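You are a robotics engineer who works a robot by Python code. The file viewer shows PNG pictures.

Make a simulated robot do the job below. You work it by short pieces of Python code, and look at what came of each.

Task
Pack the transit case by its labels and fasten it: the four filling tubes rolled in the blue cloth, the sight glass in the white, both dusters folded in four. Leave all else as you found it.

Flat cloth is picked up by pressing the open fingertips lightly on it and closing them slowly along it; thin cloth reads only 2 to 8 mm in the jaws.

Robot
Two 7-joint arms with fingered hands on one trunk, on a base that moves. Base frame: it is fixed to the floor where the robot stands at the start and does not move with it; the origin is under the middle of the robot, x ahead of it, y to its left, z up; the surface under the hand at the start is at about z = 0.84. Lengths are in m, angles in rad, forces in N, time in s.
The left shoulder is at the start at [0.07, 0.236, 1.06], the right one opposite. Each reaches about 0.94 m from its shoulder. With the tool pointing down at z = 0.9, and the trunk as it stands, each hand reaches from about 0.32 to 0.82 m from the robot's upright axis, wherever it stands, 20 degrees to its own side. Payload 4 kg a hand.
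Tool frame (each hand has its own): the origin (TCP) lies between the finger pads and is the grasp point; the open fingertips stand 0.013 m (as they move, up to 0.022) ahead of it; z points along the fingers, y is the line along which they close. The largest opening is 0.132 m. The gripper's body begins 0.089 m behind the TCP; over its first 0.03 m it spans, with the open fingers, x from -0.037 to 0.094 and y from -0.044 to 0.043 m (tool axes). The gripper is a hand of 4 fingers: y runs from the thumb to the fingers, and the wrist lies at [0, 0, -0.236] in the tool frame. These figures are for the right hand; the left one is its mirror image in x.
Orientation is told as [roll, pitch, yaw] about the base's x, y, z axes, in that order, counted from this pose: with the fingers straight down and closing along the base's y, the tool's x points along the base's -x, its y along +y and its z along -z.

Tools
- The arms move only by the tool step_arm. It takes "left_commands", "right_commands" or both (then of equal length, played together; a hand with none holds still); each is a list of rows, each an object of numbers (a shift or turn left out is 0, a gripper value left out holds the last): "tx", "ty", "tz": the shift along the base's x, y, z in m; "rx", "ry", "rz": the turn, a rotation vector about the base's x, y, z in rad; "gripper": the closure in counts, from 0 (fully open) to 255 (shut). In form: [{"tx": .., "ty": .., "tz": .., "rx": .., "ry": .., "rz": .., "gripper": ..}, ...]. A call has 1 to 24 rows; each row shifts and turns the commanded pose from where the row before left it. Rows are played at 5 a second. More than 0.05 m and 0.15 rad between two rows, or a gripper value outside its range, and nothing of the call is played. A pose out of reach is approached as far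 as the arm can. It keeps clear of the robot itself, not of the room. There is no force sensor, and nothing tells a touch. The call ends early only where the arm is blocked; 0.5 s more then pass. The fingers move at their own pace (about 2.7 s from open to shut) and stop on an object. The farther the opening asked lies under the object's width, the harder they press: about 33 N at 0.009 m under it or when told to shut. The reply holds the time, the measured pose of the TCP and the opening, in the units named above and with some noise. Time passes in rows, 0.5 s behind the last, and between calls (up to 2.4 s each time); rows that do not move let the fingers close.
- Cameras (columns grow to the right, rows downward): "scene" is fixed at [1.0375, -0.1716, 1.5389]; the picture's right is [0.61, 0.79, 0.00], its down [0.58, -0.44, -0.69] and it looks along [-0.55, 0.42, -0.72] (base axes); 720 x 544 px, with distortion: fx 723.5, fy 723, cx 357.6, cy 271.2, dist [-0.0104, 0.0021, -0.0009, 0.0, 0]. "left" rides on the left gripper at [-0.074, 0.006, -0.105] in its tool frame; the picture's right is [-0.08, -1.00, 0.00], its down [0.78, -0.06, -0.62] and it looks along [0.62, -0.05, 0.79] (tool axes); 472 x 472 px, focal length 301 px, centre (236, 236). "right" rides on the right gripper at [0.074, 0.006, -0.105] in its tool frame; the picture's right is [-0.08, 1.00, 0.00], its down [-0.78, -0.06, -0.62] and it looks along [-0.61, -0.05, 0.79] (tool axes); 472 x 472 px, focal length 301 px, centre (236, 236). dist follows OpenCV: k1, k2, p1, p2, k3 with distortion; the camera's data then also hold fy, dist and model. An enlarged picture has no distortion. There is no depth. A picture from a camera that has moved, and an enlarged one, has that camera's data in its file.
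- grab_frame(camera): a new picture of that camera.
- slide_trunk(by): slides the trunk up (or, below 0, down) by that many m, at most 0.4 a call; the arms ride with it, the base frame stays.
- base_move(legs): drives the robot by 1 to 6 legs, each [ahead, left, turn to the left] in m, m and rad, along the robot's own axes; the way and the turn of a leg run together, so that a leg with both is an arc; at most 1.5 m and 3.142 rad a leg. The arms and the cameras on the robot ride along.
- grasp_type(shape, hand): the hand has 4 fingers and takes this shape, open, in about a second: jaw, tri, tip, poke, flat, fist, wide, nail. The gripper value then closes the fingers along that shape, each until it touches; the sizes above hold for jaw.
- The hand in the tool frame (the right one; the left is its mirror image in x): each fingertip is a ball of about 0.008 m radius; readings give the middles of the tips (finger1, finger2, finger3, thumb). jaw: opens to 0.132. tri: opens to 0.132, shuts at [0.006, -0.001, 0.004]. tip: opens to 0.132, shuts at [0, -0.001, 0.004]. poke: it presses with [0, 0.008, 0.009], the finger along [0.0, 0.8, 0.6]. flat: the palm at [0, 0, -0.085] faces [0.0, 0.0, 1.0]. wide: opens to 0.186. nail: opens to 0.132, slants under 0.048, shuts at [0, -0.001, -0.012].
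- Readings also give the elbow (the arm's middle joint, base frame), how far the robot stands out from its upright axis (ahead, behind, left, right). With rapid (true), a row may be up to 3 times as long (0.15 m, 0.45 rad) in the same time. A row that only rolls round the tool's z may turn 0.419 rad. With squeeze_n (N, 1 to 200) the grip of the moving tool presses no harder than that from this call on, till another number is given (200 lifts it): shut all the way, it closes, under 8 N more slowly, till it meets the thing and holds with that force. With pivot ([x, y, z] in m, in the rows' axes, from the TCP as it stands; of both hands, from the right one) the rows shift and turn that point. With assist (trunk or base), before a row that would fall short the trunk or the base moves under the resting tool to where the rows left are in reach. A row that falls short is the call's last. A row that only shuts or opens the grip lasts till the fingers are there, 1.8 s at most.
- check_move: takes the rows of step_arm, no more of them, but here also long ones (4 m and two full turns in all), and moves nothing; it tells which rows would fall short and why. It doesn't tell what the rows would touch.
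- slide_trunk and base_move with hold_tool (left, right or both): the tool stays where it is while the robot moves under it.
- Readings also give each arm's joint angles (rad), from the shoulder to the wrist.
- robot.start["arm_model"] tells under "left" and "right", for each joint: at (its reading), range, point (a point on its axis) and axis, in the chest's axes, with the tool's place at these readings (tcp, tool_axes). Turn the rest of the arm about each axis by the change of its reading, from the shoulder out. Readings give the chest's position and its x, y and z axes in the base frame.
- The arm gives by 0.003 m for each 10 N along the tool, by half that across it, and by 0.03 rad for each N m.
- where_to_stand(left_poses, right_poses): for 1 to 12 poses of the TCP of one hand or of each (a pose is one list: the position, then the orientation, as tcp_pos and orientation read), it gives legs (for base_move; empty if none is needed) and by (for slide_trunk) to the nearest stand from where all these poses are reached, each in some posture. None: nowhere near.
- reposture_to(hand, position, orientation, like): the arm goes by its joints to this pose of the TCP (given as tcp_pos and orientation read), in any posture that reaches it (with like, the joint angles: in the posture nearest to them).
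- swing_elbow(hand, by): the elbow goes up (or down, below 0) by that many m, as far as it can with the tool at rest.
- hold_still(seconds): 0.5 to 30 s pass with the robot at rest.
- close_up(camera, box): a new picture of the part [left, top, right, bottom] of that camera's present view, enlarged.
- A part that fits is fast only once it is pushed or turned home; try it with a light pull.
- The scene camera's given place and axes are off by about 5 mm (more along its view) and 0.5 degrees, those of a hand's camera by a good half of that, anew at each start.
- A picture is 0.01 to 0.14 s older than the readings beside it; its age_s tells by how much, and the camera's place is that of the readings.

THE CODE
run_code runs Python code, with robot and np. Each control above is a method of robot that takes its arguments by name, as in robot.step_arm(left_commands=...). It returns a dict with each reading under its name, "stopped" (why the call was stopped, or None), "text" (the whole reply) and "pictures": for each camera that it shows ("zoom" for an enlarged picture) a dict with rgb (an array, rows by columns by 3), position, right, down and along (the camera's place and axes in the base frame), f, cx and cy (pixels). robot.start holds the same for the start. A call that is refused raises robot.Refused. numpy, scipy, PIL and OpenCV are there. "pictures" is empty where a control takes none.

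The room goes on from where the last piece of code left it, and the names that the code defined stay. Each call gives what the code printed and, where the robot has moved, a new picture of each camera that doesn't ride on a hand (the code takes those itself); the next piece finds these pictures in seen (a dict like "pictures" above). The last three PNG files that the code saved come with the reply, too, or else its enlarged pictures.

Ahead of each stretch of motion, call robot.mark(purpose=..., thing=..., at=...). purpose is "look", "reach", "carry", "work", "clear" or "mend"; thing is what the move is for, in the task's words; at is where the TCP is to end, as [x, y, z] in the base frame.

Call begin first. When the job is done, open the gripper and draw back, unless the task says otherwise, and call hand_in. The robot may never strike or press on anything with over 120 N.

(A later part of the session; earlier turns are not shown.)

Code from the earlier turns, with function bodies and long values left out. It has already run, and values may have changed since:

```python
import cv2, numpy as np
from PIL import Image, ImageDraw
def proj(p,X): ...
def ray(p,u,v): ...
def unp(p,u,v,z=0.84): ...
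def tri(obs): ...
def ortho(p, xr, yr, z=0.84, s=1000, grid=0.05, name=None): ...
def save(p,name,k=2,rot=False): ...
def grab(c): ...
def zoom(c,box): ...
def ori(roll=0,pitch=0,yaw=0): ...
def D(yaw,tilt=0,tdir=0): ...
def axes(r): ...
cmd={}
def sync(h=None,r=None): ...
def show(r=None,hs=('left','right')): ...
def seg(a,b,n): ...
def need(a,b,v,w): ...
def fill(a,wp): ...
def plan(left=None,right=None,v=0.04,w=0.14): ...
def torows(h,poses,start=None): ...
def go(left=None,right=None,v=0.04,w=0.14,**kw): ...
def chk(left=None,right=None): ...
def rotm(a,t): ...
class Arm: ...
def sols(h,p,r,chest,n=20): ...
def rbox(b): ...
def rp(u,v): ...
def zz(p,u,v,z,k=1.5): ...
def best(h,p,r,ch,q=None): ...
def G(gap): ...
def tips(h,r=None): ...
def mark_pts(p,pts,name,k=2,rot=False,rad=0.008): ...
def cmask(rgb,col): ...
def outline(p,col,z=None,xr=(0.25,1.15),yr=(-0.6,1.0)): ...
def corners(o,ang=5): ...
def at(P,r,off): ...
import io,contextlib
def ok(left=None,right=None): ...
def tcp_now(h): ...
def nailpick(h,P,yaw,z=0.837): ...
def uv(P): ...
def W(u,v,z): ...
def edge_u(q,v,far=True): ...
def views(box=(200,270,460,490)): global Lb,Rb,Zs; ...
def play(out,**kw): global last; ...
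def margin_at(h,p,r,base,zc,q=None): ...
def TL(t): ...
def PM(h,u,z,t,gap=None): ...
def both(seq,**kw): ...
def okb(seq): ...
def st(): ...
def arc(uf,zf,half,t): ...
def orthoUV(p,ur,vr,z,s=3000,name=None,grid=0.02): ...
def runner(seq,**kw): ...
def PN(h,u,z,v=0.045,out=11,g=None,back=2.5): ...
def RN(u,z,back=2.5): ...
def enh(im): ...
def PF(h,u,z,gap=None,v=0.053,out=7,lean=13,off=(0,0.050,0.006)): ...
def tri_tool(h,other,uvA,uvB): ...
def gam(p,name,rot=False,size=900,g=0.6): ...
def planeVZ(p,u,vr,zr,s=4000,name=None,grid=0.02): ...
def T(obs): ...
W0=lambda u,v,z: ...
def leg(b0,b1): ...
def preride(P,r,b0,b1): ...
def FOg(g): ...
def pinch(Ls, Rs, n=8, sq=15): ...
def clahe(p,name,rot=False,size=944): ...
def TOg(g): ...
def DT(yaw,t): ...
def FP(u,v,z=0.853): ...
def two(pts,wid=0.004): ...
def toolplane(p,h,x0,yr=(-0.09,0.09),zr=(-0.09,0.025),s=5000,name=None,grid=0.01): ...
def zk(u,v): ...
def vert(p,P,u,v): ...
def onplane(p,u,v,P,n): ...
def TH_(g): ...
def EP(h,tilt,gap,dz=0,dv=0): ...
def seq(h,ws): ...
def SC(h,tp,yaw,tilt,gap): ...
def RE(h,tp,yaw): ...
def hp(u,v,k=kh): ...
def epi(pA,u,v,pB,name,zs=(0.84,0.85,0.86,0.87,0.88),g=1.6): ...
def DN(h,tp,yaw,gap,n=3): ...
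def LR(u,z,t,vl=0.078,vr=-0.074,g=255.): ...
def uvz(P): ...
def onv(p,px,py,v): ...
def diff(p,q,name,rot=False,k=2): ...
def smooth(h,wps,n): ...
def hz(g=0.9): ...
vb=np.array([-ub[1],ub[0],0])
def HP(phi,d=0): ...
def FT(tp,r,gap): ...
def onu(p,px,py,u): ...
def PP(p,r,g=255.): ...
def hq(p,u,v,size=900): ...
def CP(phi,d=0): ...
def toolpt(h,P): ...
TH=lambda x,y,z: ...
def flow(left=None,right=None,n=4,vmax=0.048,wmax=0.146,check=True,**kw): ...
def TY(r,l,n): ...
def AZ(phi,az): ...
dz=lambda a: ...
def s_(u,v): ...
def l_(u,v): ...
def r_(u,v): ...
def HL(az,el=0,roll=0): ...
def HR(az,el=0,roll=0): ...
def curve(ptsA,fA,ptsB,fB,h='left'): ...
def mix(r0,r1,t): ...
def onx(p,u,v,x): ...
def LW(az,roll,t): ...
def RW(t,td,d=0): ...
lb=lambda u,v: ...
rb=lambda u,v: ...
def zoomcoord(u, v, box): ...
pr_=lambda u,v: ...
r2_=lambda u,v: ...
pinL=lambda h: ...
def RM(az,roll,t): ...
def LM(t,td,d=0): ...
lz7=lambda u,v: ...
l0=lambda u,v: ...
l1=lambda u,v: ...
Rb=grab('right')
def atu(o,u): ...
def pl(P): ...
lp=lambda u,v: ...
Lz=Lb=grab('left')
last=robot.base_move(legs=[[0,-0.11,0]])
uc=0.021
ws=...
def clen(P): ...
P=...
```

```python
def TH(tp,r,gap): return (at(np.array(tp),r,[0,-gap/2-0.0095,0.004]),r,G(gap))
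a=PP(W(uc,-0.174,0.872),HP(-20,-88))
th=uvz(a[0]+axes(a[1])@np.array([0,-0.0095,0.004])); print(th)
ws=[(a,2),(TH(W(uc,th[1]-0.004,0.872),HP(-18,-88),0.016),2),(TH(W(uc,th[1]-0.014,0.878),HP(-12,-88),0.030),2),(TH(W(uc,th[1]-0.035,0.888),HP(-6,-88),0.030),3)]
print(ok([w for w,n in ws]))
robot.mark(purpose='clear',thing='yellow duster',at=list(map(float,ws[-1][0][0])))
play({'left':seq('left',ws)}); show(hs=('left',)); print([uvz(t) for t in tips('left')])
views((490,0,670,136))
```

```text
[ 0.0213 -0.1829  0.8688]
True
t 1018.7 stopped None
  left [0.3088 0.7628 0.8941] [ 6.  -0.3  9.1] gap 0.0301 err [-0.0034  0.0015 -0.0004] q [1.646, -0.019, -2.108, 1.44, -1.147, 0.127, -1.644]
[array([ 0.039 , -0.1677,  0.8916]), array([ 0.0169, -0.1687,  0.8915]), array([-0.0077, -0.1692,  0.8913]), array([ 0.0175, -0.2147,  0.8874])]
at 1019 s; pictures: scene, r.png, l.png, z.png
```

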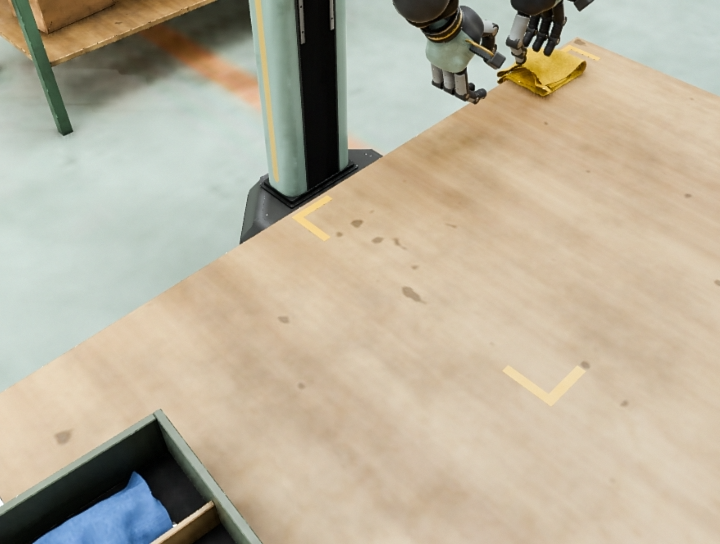

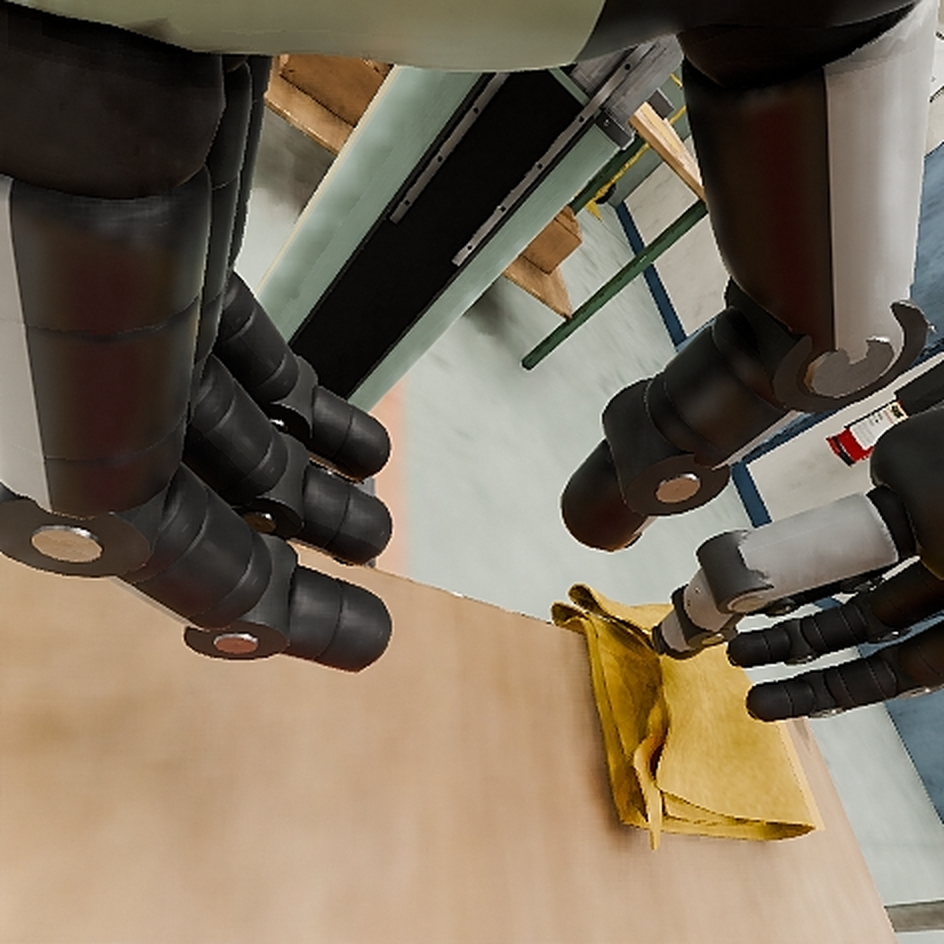

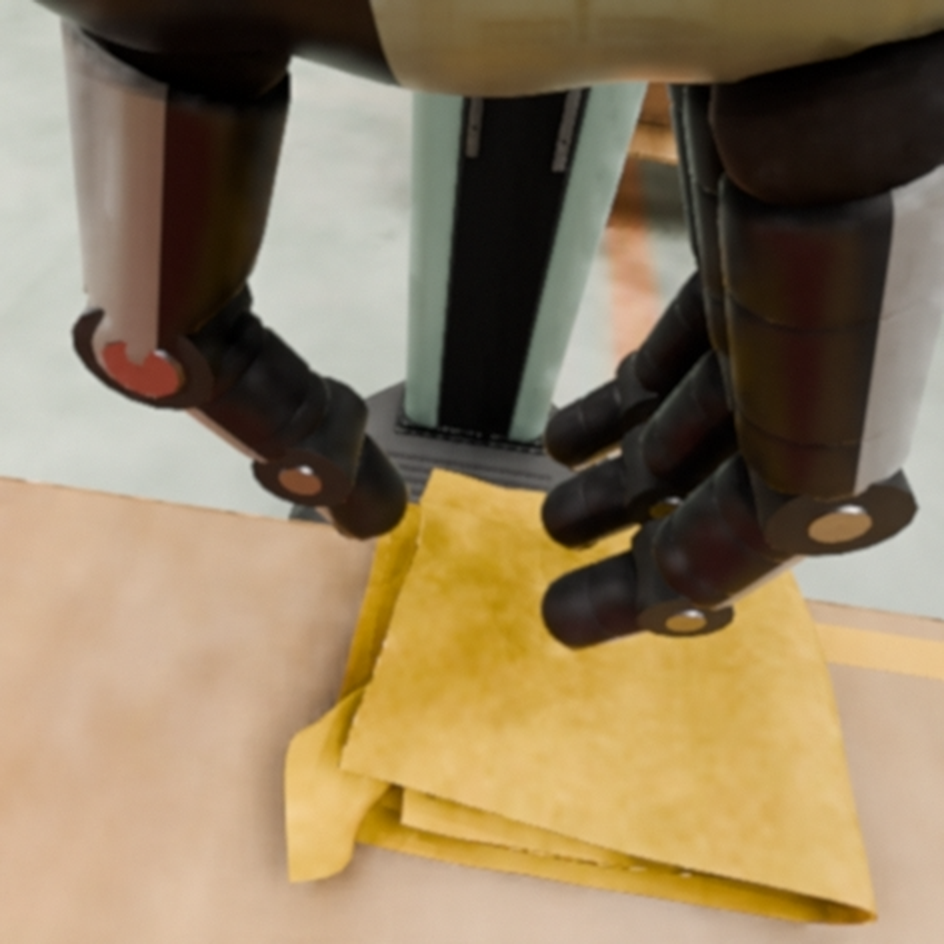

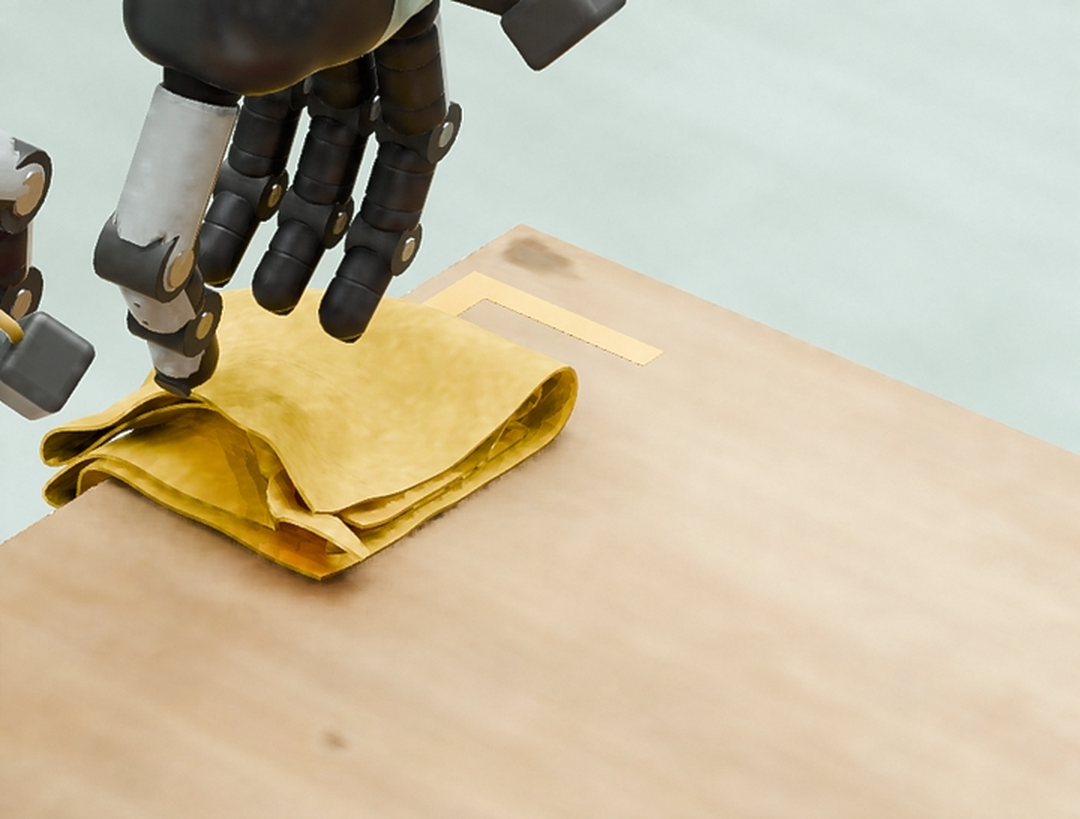

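```python
Lz=Lb;Rz=Rb
T([s_(43,440),l_(436,469),r_(573,587)])
T([s_(45,492),r_(553,608)])
T([s_(315,512),l_(342,768)]); T([s_(360,528),l_(402,824)]); T([s_(573,370),l_(876,915)])
z1=zoom('right',(160,140,220,200)); save(z1,'z1.png',k=2,rot=True)
r0_=HP(48,0)
vc=-0.157
way=[FT(W(-0.02,-0.165,0.905),mix(cmd['left'][1],r0_,0.35),0.05),FT(W(-0.06,vc,0.86),mix(cmd['left'][1],r0_,0.7),0.07),FT(W(-0.07,vc,0.80),r0_,0.09),FT(W(-0.02,vc,0.795),r0_,0.09),FT(W(-0.015,vc,0.827),r0_,0.05),FT(W(-0.015,vc,0.845),r0_,0.0)]
chk(way)
```

```text
[0.2584 0.7464 0.8306] [-0.0351 -0.202 ] [0.0011 0.0023 0.0026]
[0.279  0.7285 0.8294] [-0.0169 -0.2223] [0.0021 0.0021]
[0.358  0.7521 0.8521] [ 0.0645 -0.2089] [0.0001 0.0001]
[0.3637 0.7677 0.8435] [ 0.0721 -0.1941] [0.0001 0.0001]
[0.3571 0.8647 0.8577] [ 0.0777 -0.097 ] [0.0001 0.0001]
every row is in reach
left fingertips at the last pose, as now bent (base frame): [[0.258, 0.817, 0.834], [0.261, 0.795, 0.834], [0.264, 0.772, 0.834], [0.292, 0.798, 0.87]]
at 1019 s; pictures: scene, z1.png
```

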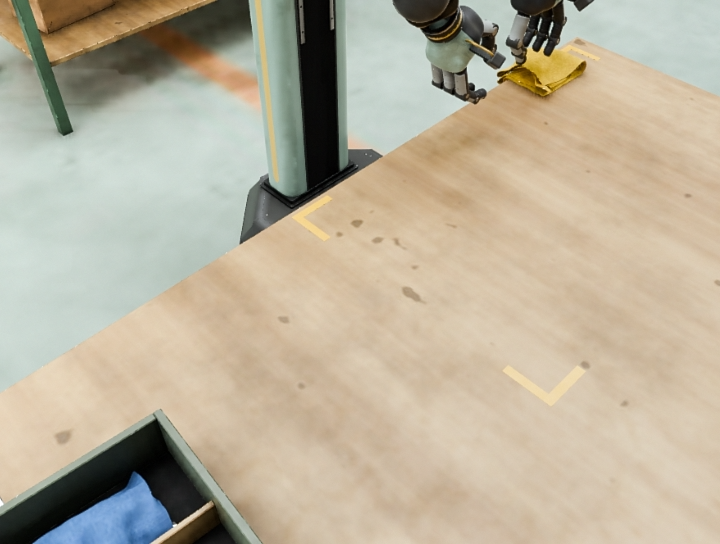

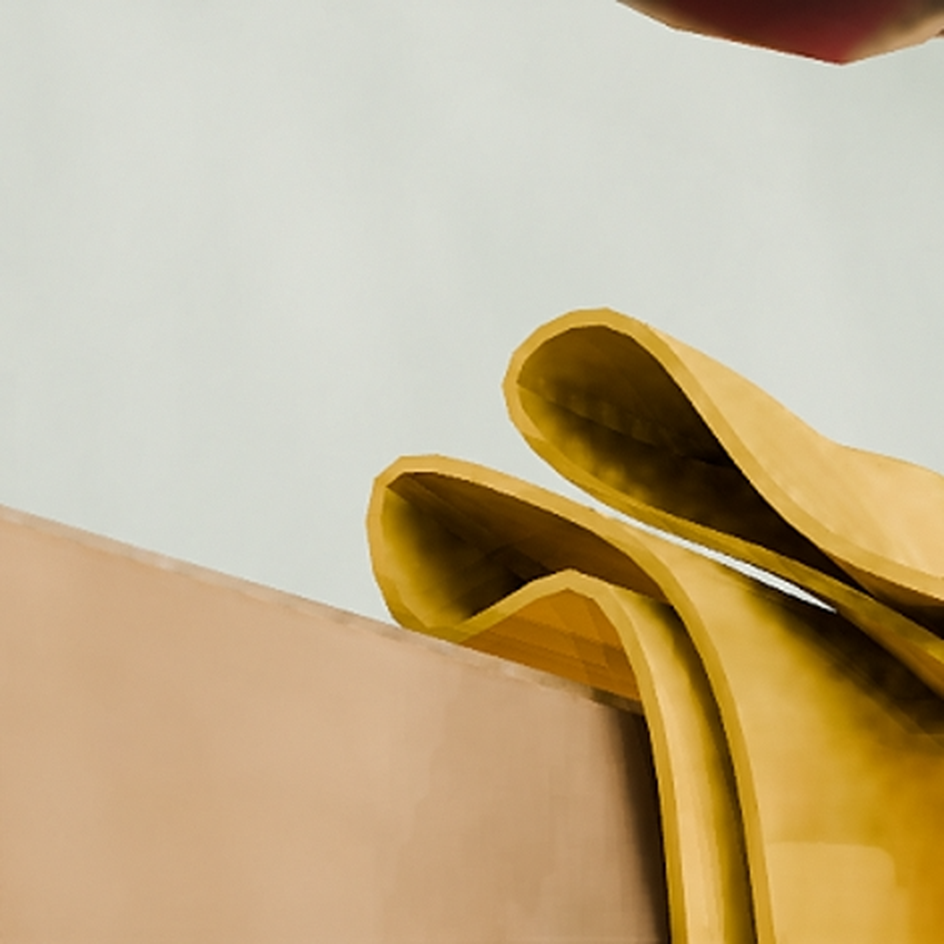

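```python
rs=cmd['left'][1]
way=[FT(W(-0.01,-0.160,0.905),mix(rs,r0_,0.25),0.05),FT(W(-0.055,vc+0.005,0.875),mix(rs,r0_,0.6),0.075),FT(W(-0.075,vc,0.83),mix(rs,r0_,0.9),0.095),FT(W(-0.058,vc,0.799),r0_,0.098)]
for w in way: print(uvz(w[0]+axes(w[1])@np.array([0,-0.132*(1-w[2]/255)/2-0.0095,0.004])))
robot.mark(purpose='reach',thing='yellow duster',at=list(map(float,way[-1][0])))
flow(way,None,n=4); show(hs=('left',)); print([uvz(t) for t in tips('left')])
views((480,0,660,136))
```

```text
[ 0.0153 -0.222   0.9134]
[ 0.0078 -0.2052  0.9172]
[ 0.0044 -0.1737  0.9079]
[ 0.0185 -0.157   0.8855]
t 1023.8 stopped None
  left [0.2635 0.7955 0.8448] [-48.2   0.1  97.1] gap 0.095 err [-0.0007  0.003   0.0001] q [1.382, -0.134, -2.386, 1.859, -1.471, -1.119, 0.82]
[array([-0.058 , -0.131 ,  0.7995]), array([-0.0574, -0.1539,  0.7999]), array([-0.0572, -0.1773,  0.7999]), array([ 0.0174, -0.1539,  0.8849])]
at 1024 s; pictures: scene, r.png, l.png, z.png
```

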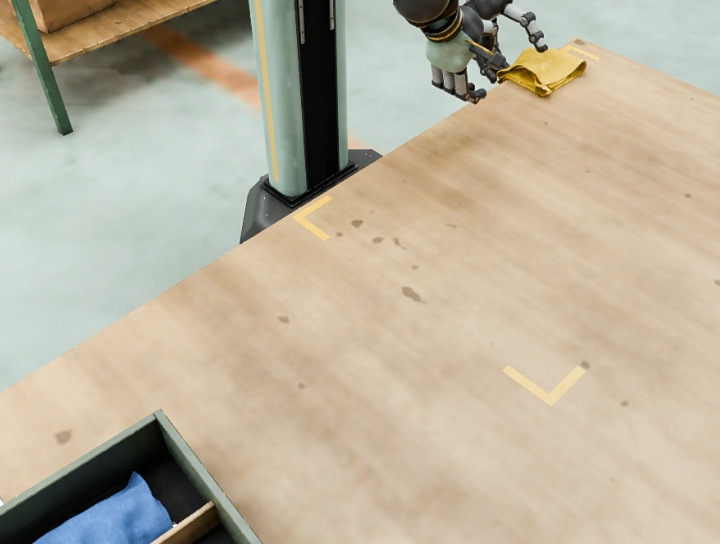

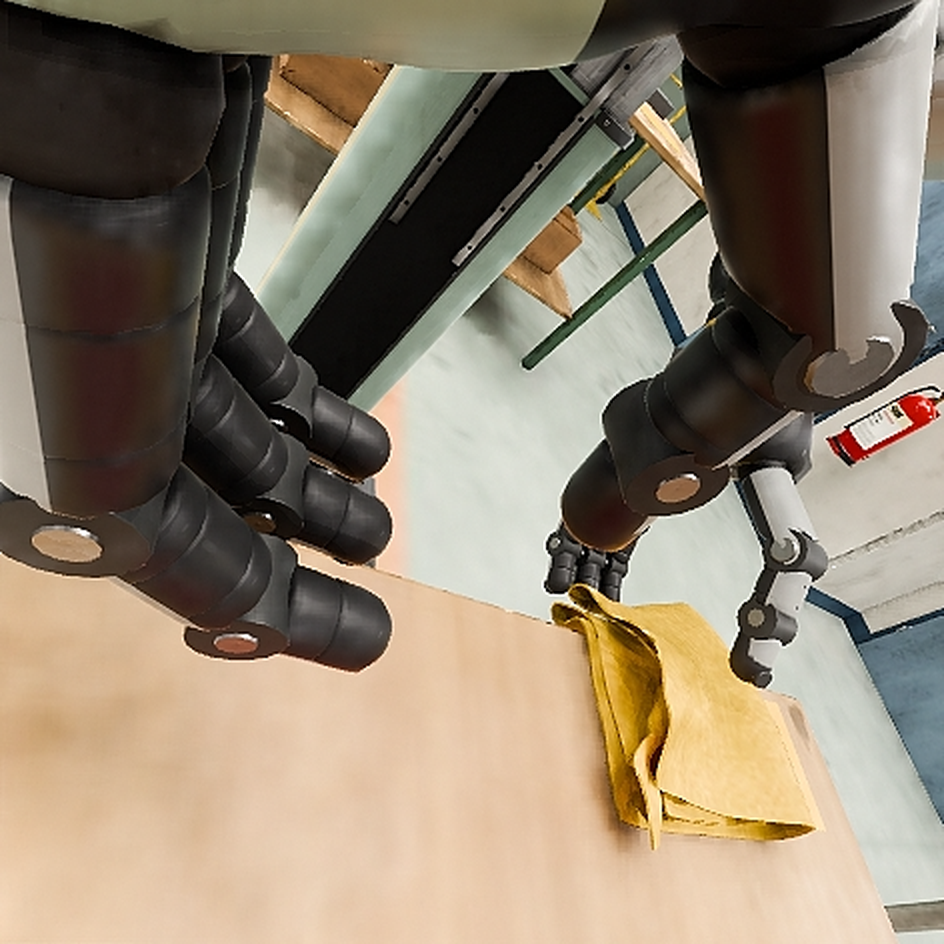

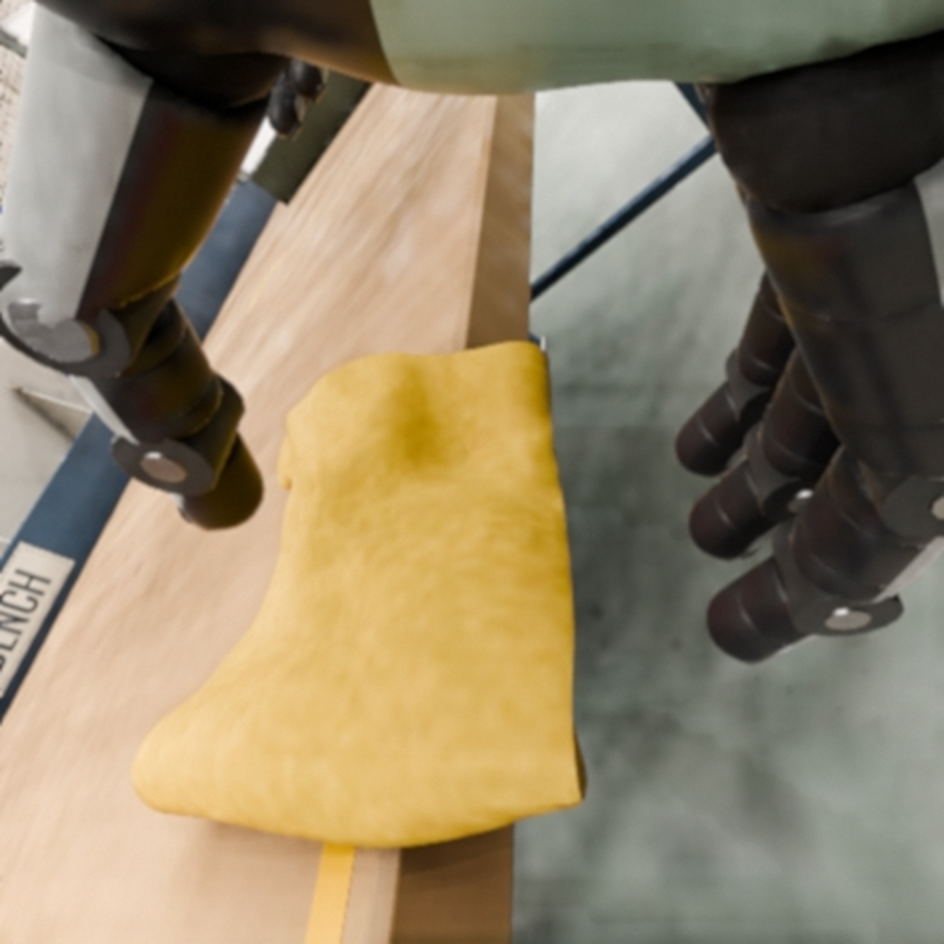

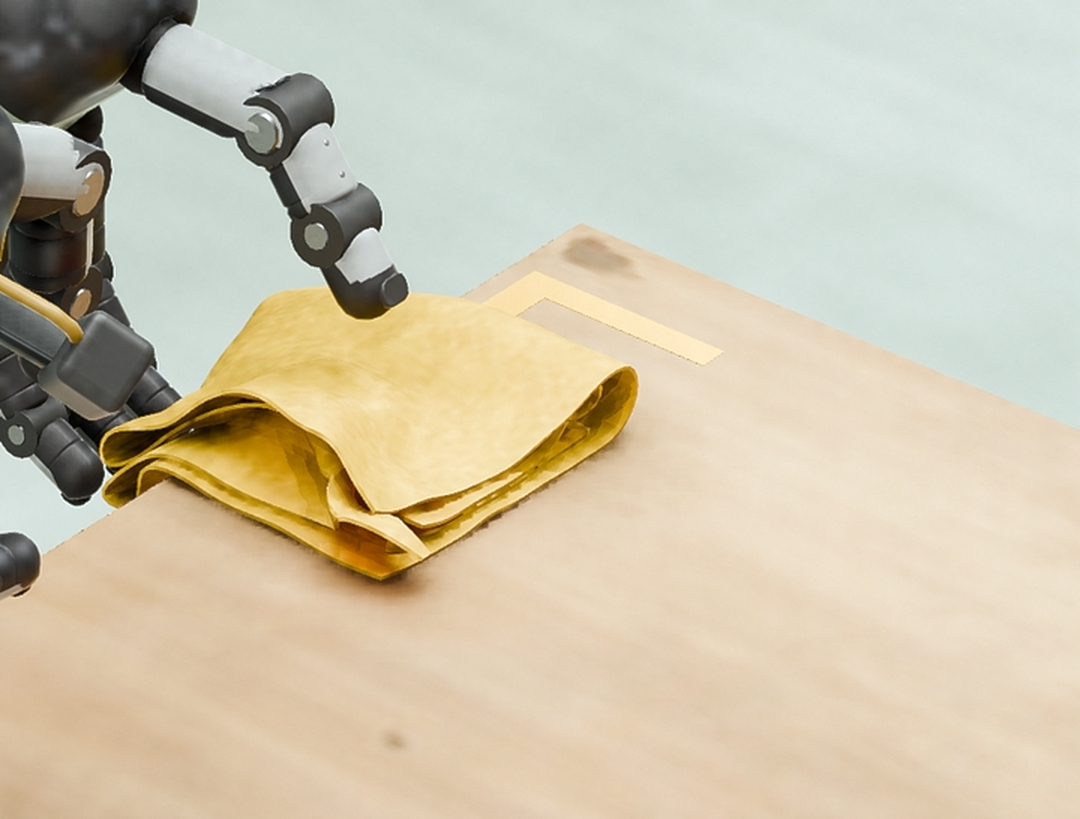

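```python
Lz=Lb;Rz=Rb
for p in [(393,900),(468,340),(493,110)]: print('top',uvz(unp(*l_(*p),0.838)))
for p in [(513,900),(529,330),(533,110)]: print('bot',uvz(unp(*l_(*p),0.806)))
def atv(o,v):
    p=o[0]; d=ray(*o); t=(v-uv(p['position'])[1])/(d[:2]@vb[:2]); return uvz(p['position']+t*d)
for v in (-0.095,-0.10,-0.105): print(atv(l_(582,800),v))
for px in [(574,640),(562,500),(547,350)]:
    print(px,[uvz(unp(*l_(*px),z)) for z in (0.82,0.835)])
```

```text
top [-0.0047 -0.0821  0.838 ]
top [-0.0065 -0.2247  0.838 ]
top [-0.0037 -0.4027  0.838 ]
bot [-0.0009 -0.0849  0.806 ]
bot [-0.001  -0.2631  0.806 ]
bot [ 0.0006 -0.4692  0.806 ]
[-0.0421 -0.095   0.8335]
[-0.0242 -0.1     0.8118]
[-0.0063 -0.105   0.7901]
(574, 640) [array([-0.0302, -0.127 ,  0.82  ]), array([-0.0427, -0.1187,  0.835 ])]
(562, 500) [array([-0.0278, -0.1628,  0.82  ]), array([-0.0407, -0.1486,  0.835 ])]
(547, 350) [array([-0.0231, -0.2215,  0.82  ]), array([-0.0367, -0.1976,  0.835 ])]
at 1024 s; pictures: none, as the robot has not moved
```

```python
vc=-0.159
ws=[(FT(W(-0.028,vc,0.795),r0_,0.098),2),(FT(W(-0.011,vc,0.795),r0_,0.098),2),(FT(W(-0.013,vc,0.806),r0_,0.086),2),(FT(W(-0.0135,vc,0.828),r0_,0.058),4)]
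print(ok([w for w,n in ws]))
robot.mark(purpose='reach',thing='yellow duster',at=list(map(float,ws[-1][0][0])))
play({'left':seq('left',ws)}); show(hs=('left',)); print([uvz(t) for t in tips('left')])
views((480,0,660,136)); z1=zoom('right',(150,130,230,210)); save(z1,'r.png',k=2,rot=True)
```

```text
True
t 1026.3 stopped None
  left [0.2936 0.7947 0.8602] [-48.   -0.2  97.2] gap 0.0619 err [-0.0017  0.0003  0.0014] q [1.377, 0.014, -2.239, 1.845, -1.368, -1.157, 0.52]
[array([-0.0159, -0.1359,  0.8293]), array([-0.0154, -0.1586,  0.8281]), array([-0.0163, -0.1815,  0.8284]), array([ 0.0365, -0.1584,  0.8882])]
at 1026 s; pictures: scene, l.png, z.png, r.png
```

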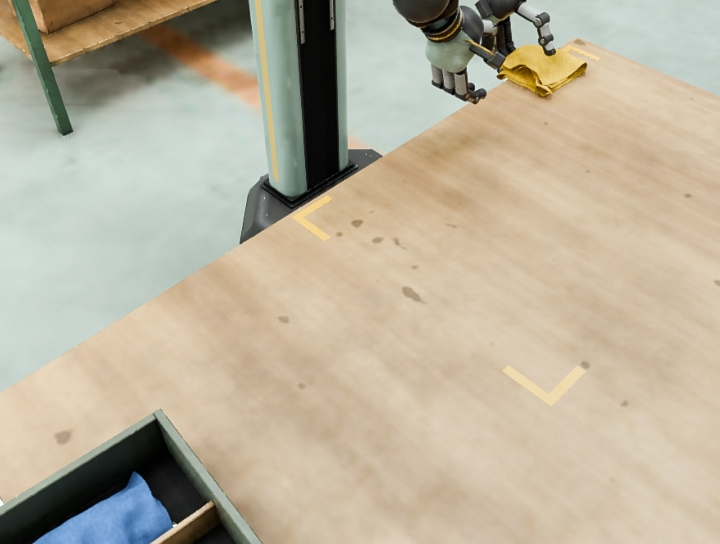

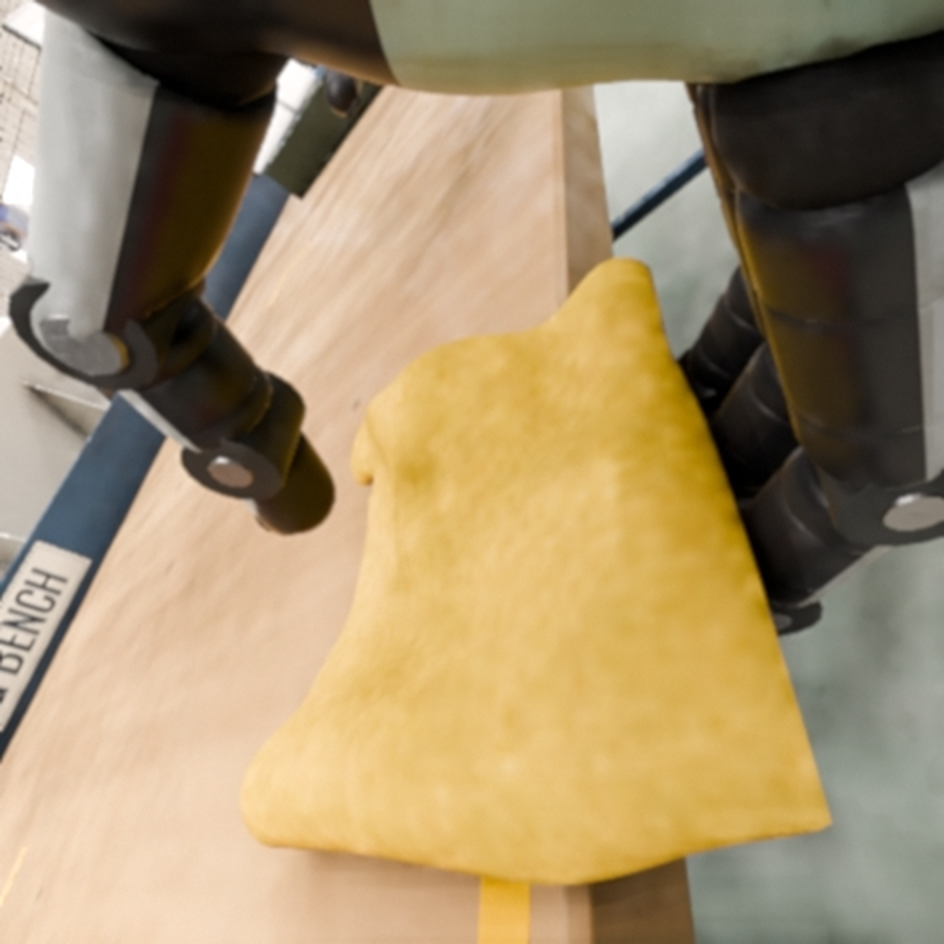

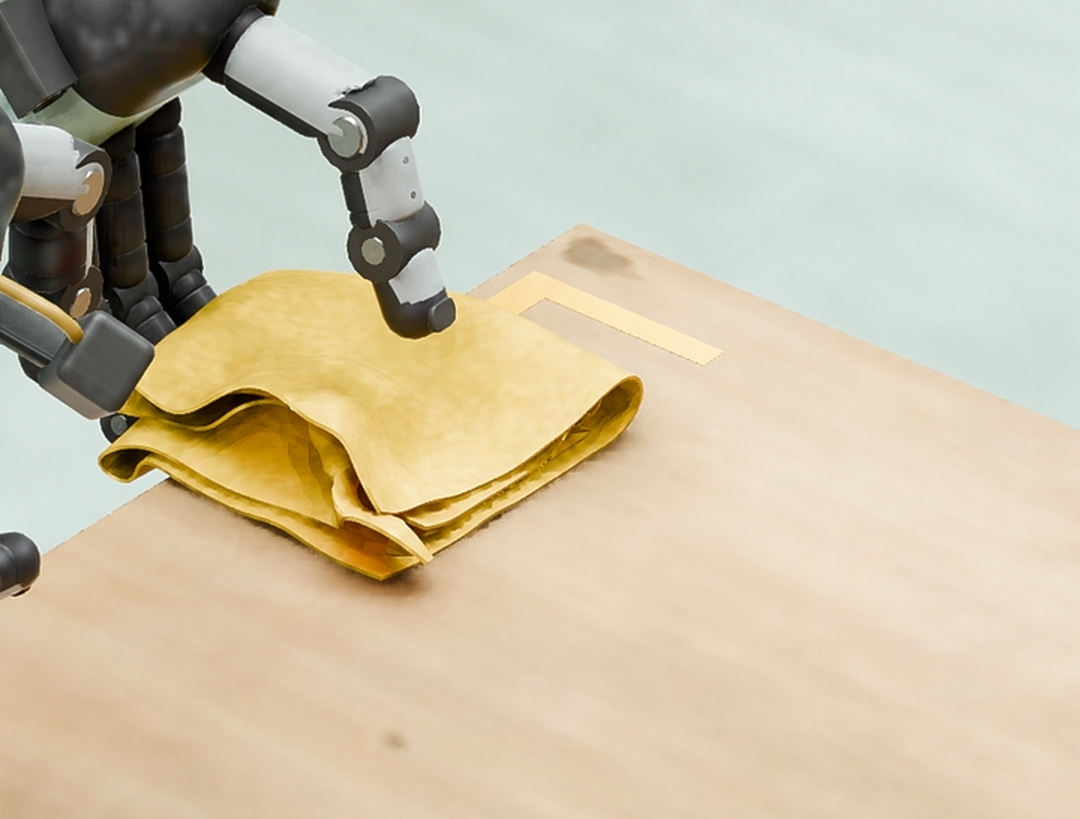

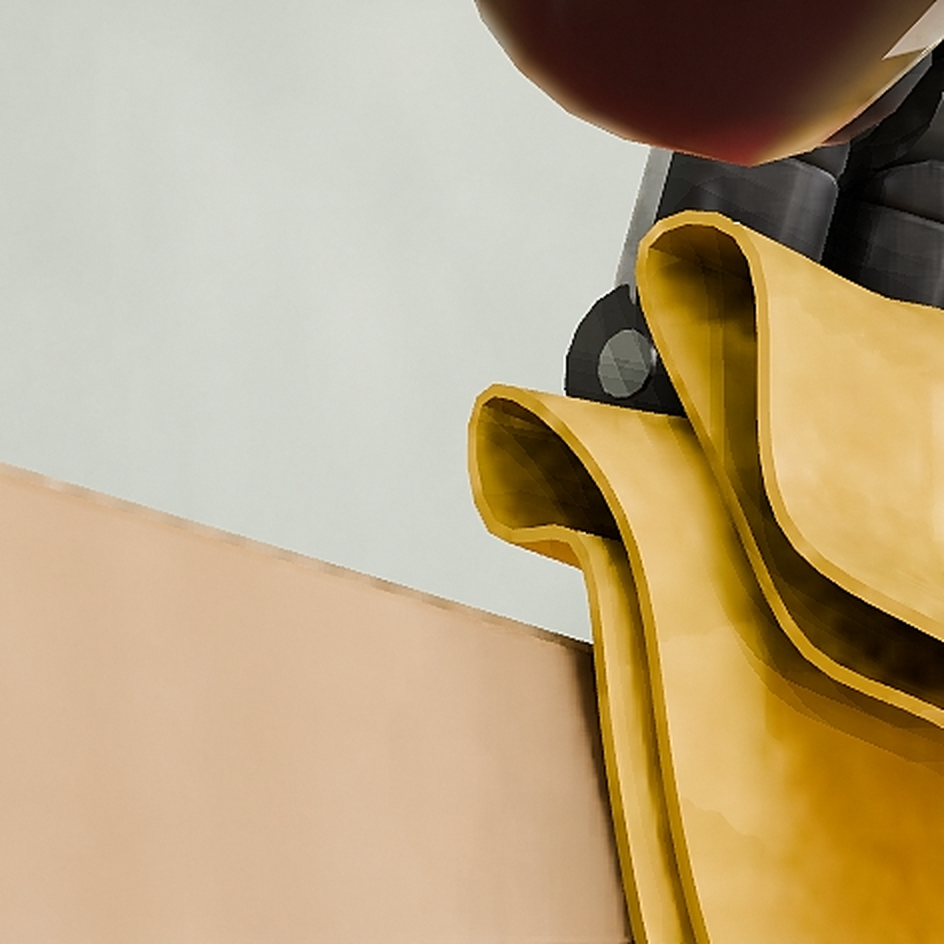

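```python
ws=[(FT(W(-0.0135,vc,0.838),r0_,0.034),3),(FT(W(-0.012,vc,0.845),r0_,0.016),3),(FT(W(-0.011,vc,0.848),r0_,0.0),3),(FT(W(-0.011,vc,0.848),r0_,0.0),1)]
robot.mark(purpose='reach',thing='yellow duster',at=list(map(float,ws[-1][0][0])))
play({'left':seq('left',ws)}); show(hs=('left',)); print([uvz(t) for t in tips('left')])
views((480,0,660,136)); z1=zoom('right',(110,90,230,210)); save(z1,'r.png',k=2,rot=True)
```

```text
t 1028.8 stopped None
  left [0.277  0.7936 0.859 ] [-48.1  -0.1  97.1] gap 0.0 err [-0.0015  0.0013  0.0017] q [1.377, -0.059, -2.292, 1.861, -1.478, -1.138, 0.709]
[array([-0.009 , -0.1339,  0.8522]), array([-0.0113, -0.1573,  0.8479]), array([-0.0094, -0.1802,  0.8525]), array([ 0.001 , -0.157 ,  0.8647])]
at 1030 s; pictures: scene, l.png, z.png, r.png
```

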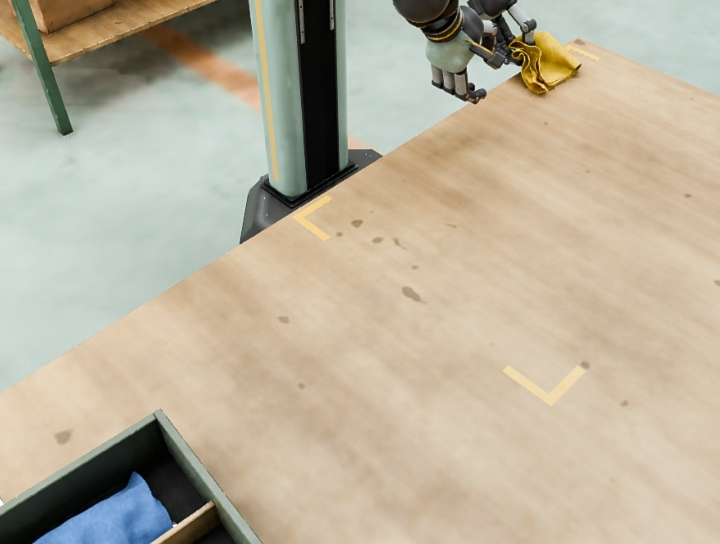

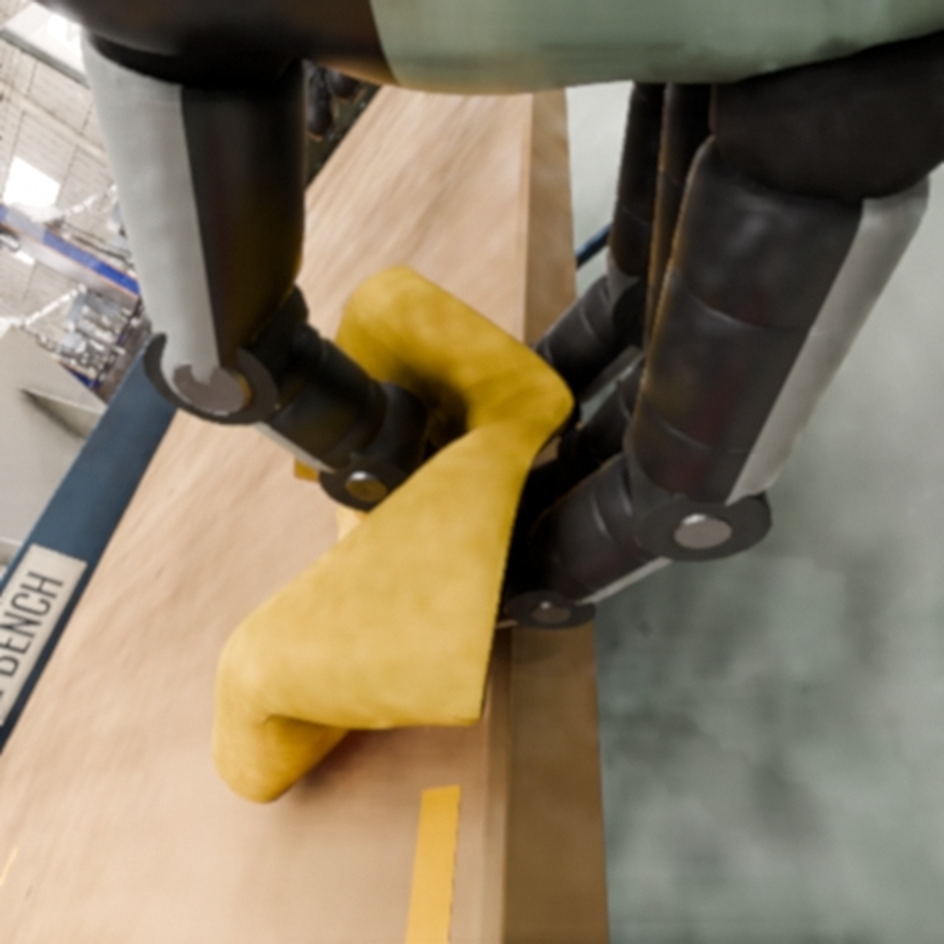

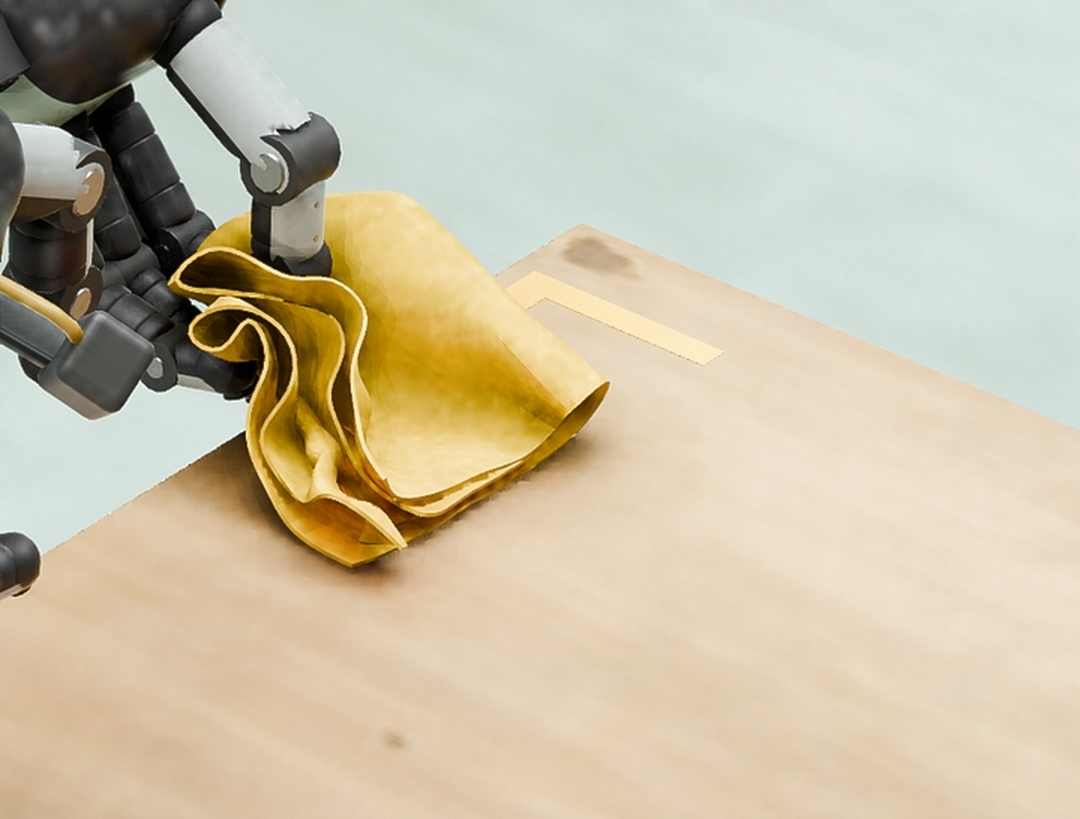

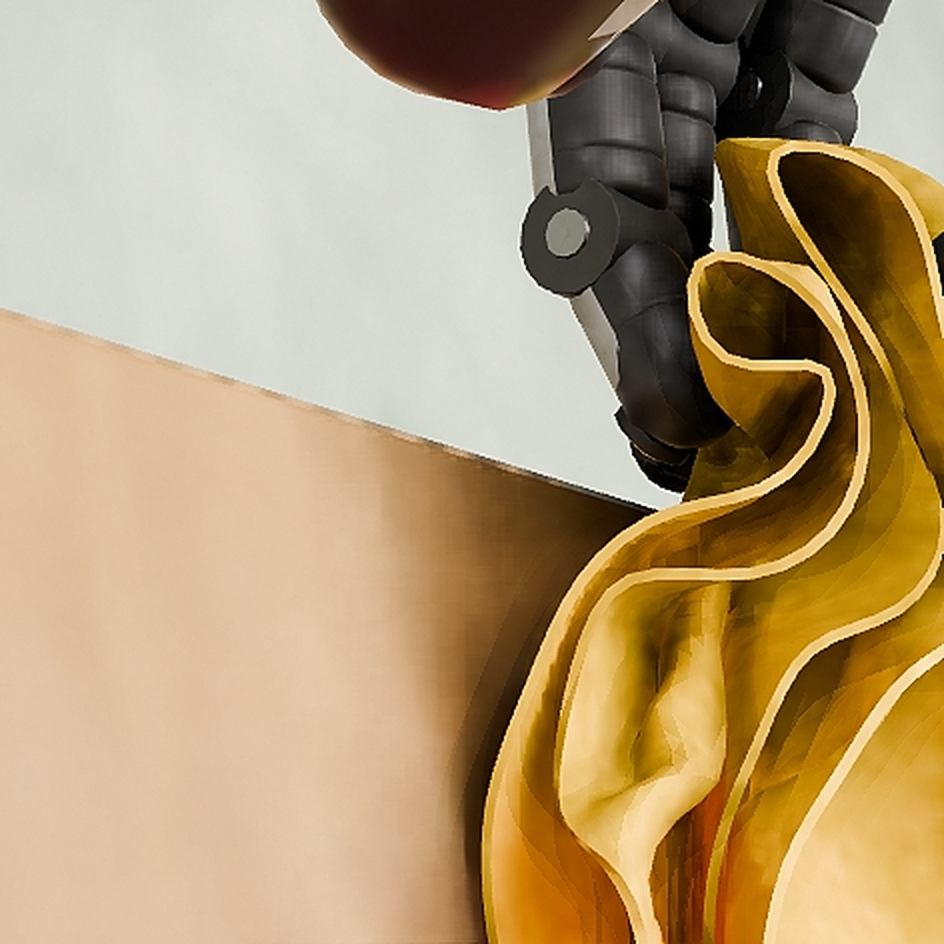

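```python
print(last['stands out'],last['robot x, y, heading'],last['trunk travel left (down, up)'])
q0=last['left_joint angles']
for b in [(0.137,-0.397,0.044),(0.17,-0.40,0.044),(0.15,-0.45,0.044),(0.15,-0.50,0.044),(0.15,-0.36,0.044)]:
    out=[]
    for p,ph in [((0.943,-0.352,0.968),32),((0.963,-0.352,0.966),40),((0.933,-0.352,0.935),40),((0.88,-0.352,0.90),45),((0.82,-0.352,0.915),45)]:
        w=PP(p,CP(ph)); out.append(round(margin_at('left',w[0],w[1],b,1.33,q0)[1],2))
    print(b,out)
for n in ['Llid','LlidF','Rlid']:
    p=globals()[n]; print(n,p['position'].round(3),p['along'].round(2),p['rgb'].shape)
Image.fromarray(np.hstack([cv2.resize(globals()[n]['rgb'],(700,700),interpolation=cv2.INTER_CUBIC) for n in ['Llid','LlidF','Rlid']])).save('a.png')
```

```text
[0.626, 0.288, 0.3, 0.584] [-0.192, 0.7024, 0.125] [-0.813, 0.127]
(0.137, -0.397, 0.044) [np.float64(0.28), np.float64(0.34), np.float64(0.43), np.float64(0.57), np.float64(0.64)]
(0.17, -0.4, 0.044) [np.float64(0.43), np.float64(0.47), np.float64(0.53), np.float64(0.63), np.float64(0.57)]
(0.15, -0.45, 0.044) [np.float64(0.5), np.float64(0.54), np.float64(0.61), np.float64(0.73), np.float64(0.7)]
(0.15, -0.5, 0.044) [np.float64(0.55), np.float64(0.66), np.float64(0.72), np.float64(0.74), np.float64(0.73)]
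(0.15, -0.36, 0.044) [np.float64(0.24), np.float64(0.28), np.float64(0.37), np.float64(0.5), np.float64(0.57)]
Llid [0.574 0.492 0.92 ] [ 0.56 -0.41  0.72] (472, 472, 3)
LlidF [0.574 0.492 0.92 ] [ 0.56 -0.41  0.72] (472, 472, 3)
Rlid [ 0.611 -0.518  1.074] [ 0.46  0.63 -0.62] (472, 472, 3)
at 1030 s; pictures: none, as the robot has not moved
```

View /workdir/runs/start0/a.png

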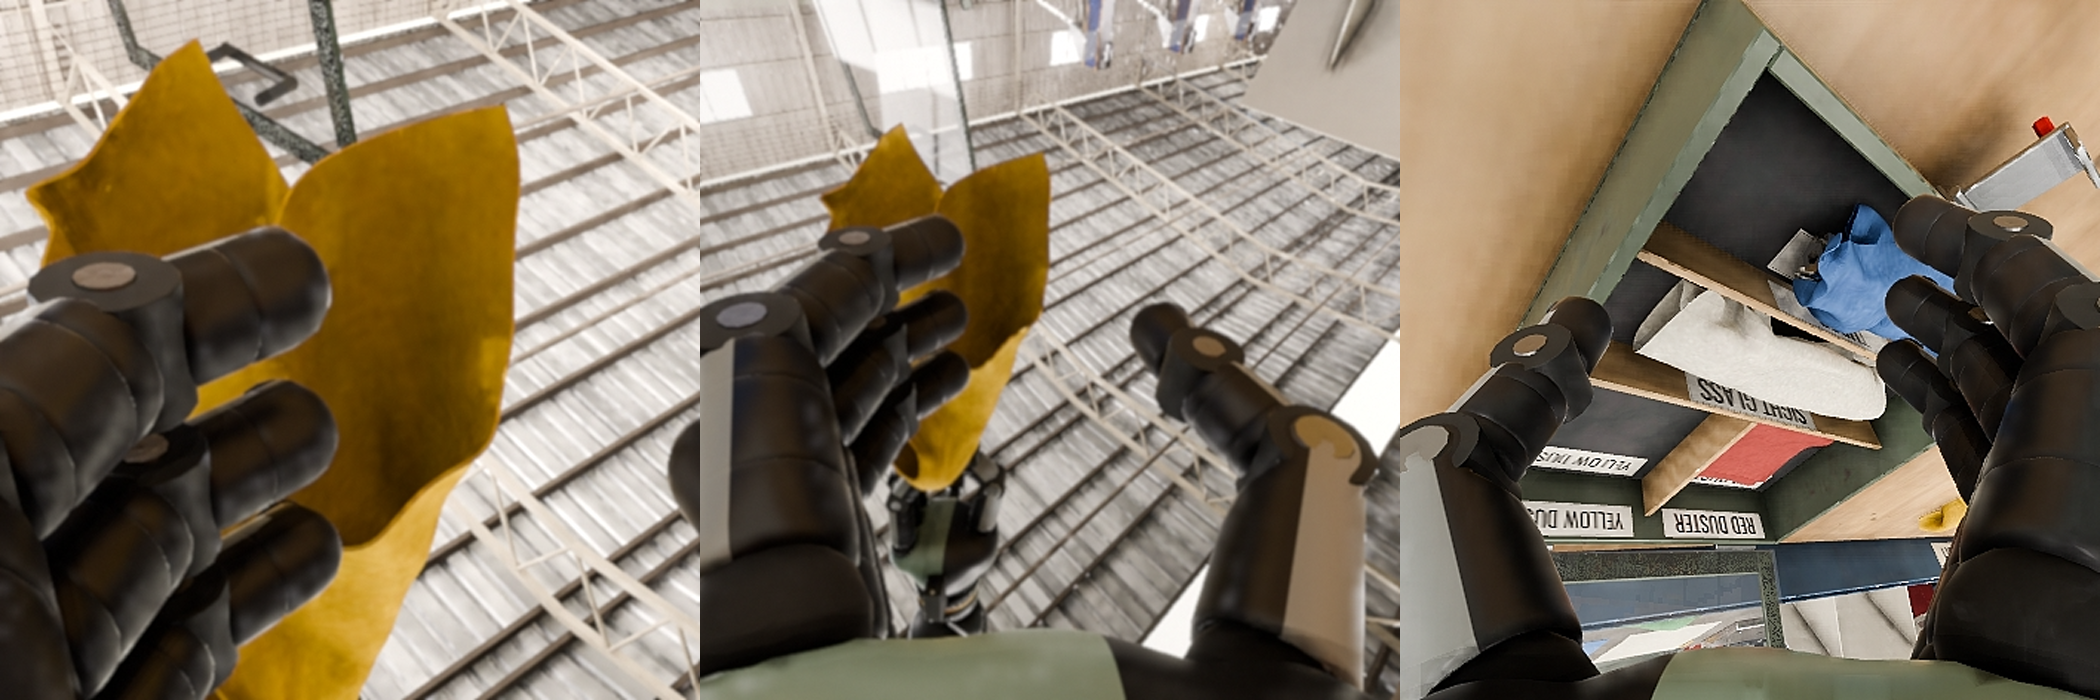

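```python
rr=cmd['right'][1]; rT=HP(60,8)
L=[PP(W(0.003,vc,0.885),HP(46,0)),PP(W(0.02,vc,0.94),HP(40,0)),PP(W(0.05,-0.145,1.01),HP(33,0)),PP(W(0.08,-0.12,1.07),HP(30,0))]
Rr=[(W(0.04,-0.385,0.96),mix(rr,rT,0.15),G(0.05)),(W(0.04,-0.40,1.0),mix(rr,rT,0.45),G(0.08)),(W(0.045,-0.41,1.04),mix(rr,rT,0.75),G(0.10)),(W(0.05,-0.42,1.08),rT,G(0.11))]
print(ok(L,Rr))
robot.mark(purpose='carry',thing='yellow duster',at=list(map(float,L[-1][0])))
flow(L,Rr,n=4); show()
views((400,0,660,196))
```

```text
True
t 1033.8 stopped None
  left [0.3581 0.8443 1.0752] [-30.4  -0.2  97.5] gap 0.0 err [-0.0022  0.0024  0.0017] q [1.929, 0.379, -1.922, 2.016, -1.264, -0.323, 0.047]
  right [0.3717 0.5427 1.0808] [-59.8  -0.3 105.3] gap 0.1034 err [0.0016 0.0019 0.0008] q [1.517, 1.312, -1.967, 2.461, -0.141, -0.991, -1.41]
at 1034 s; pictures: scene, r.png, l.png, z.png
```

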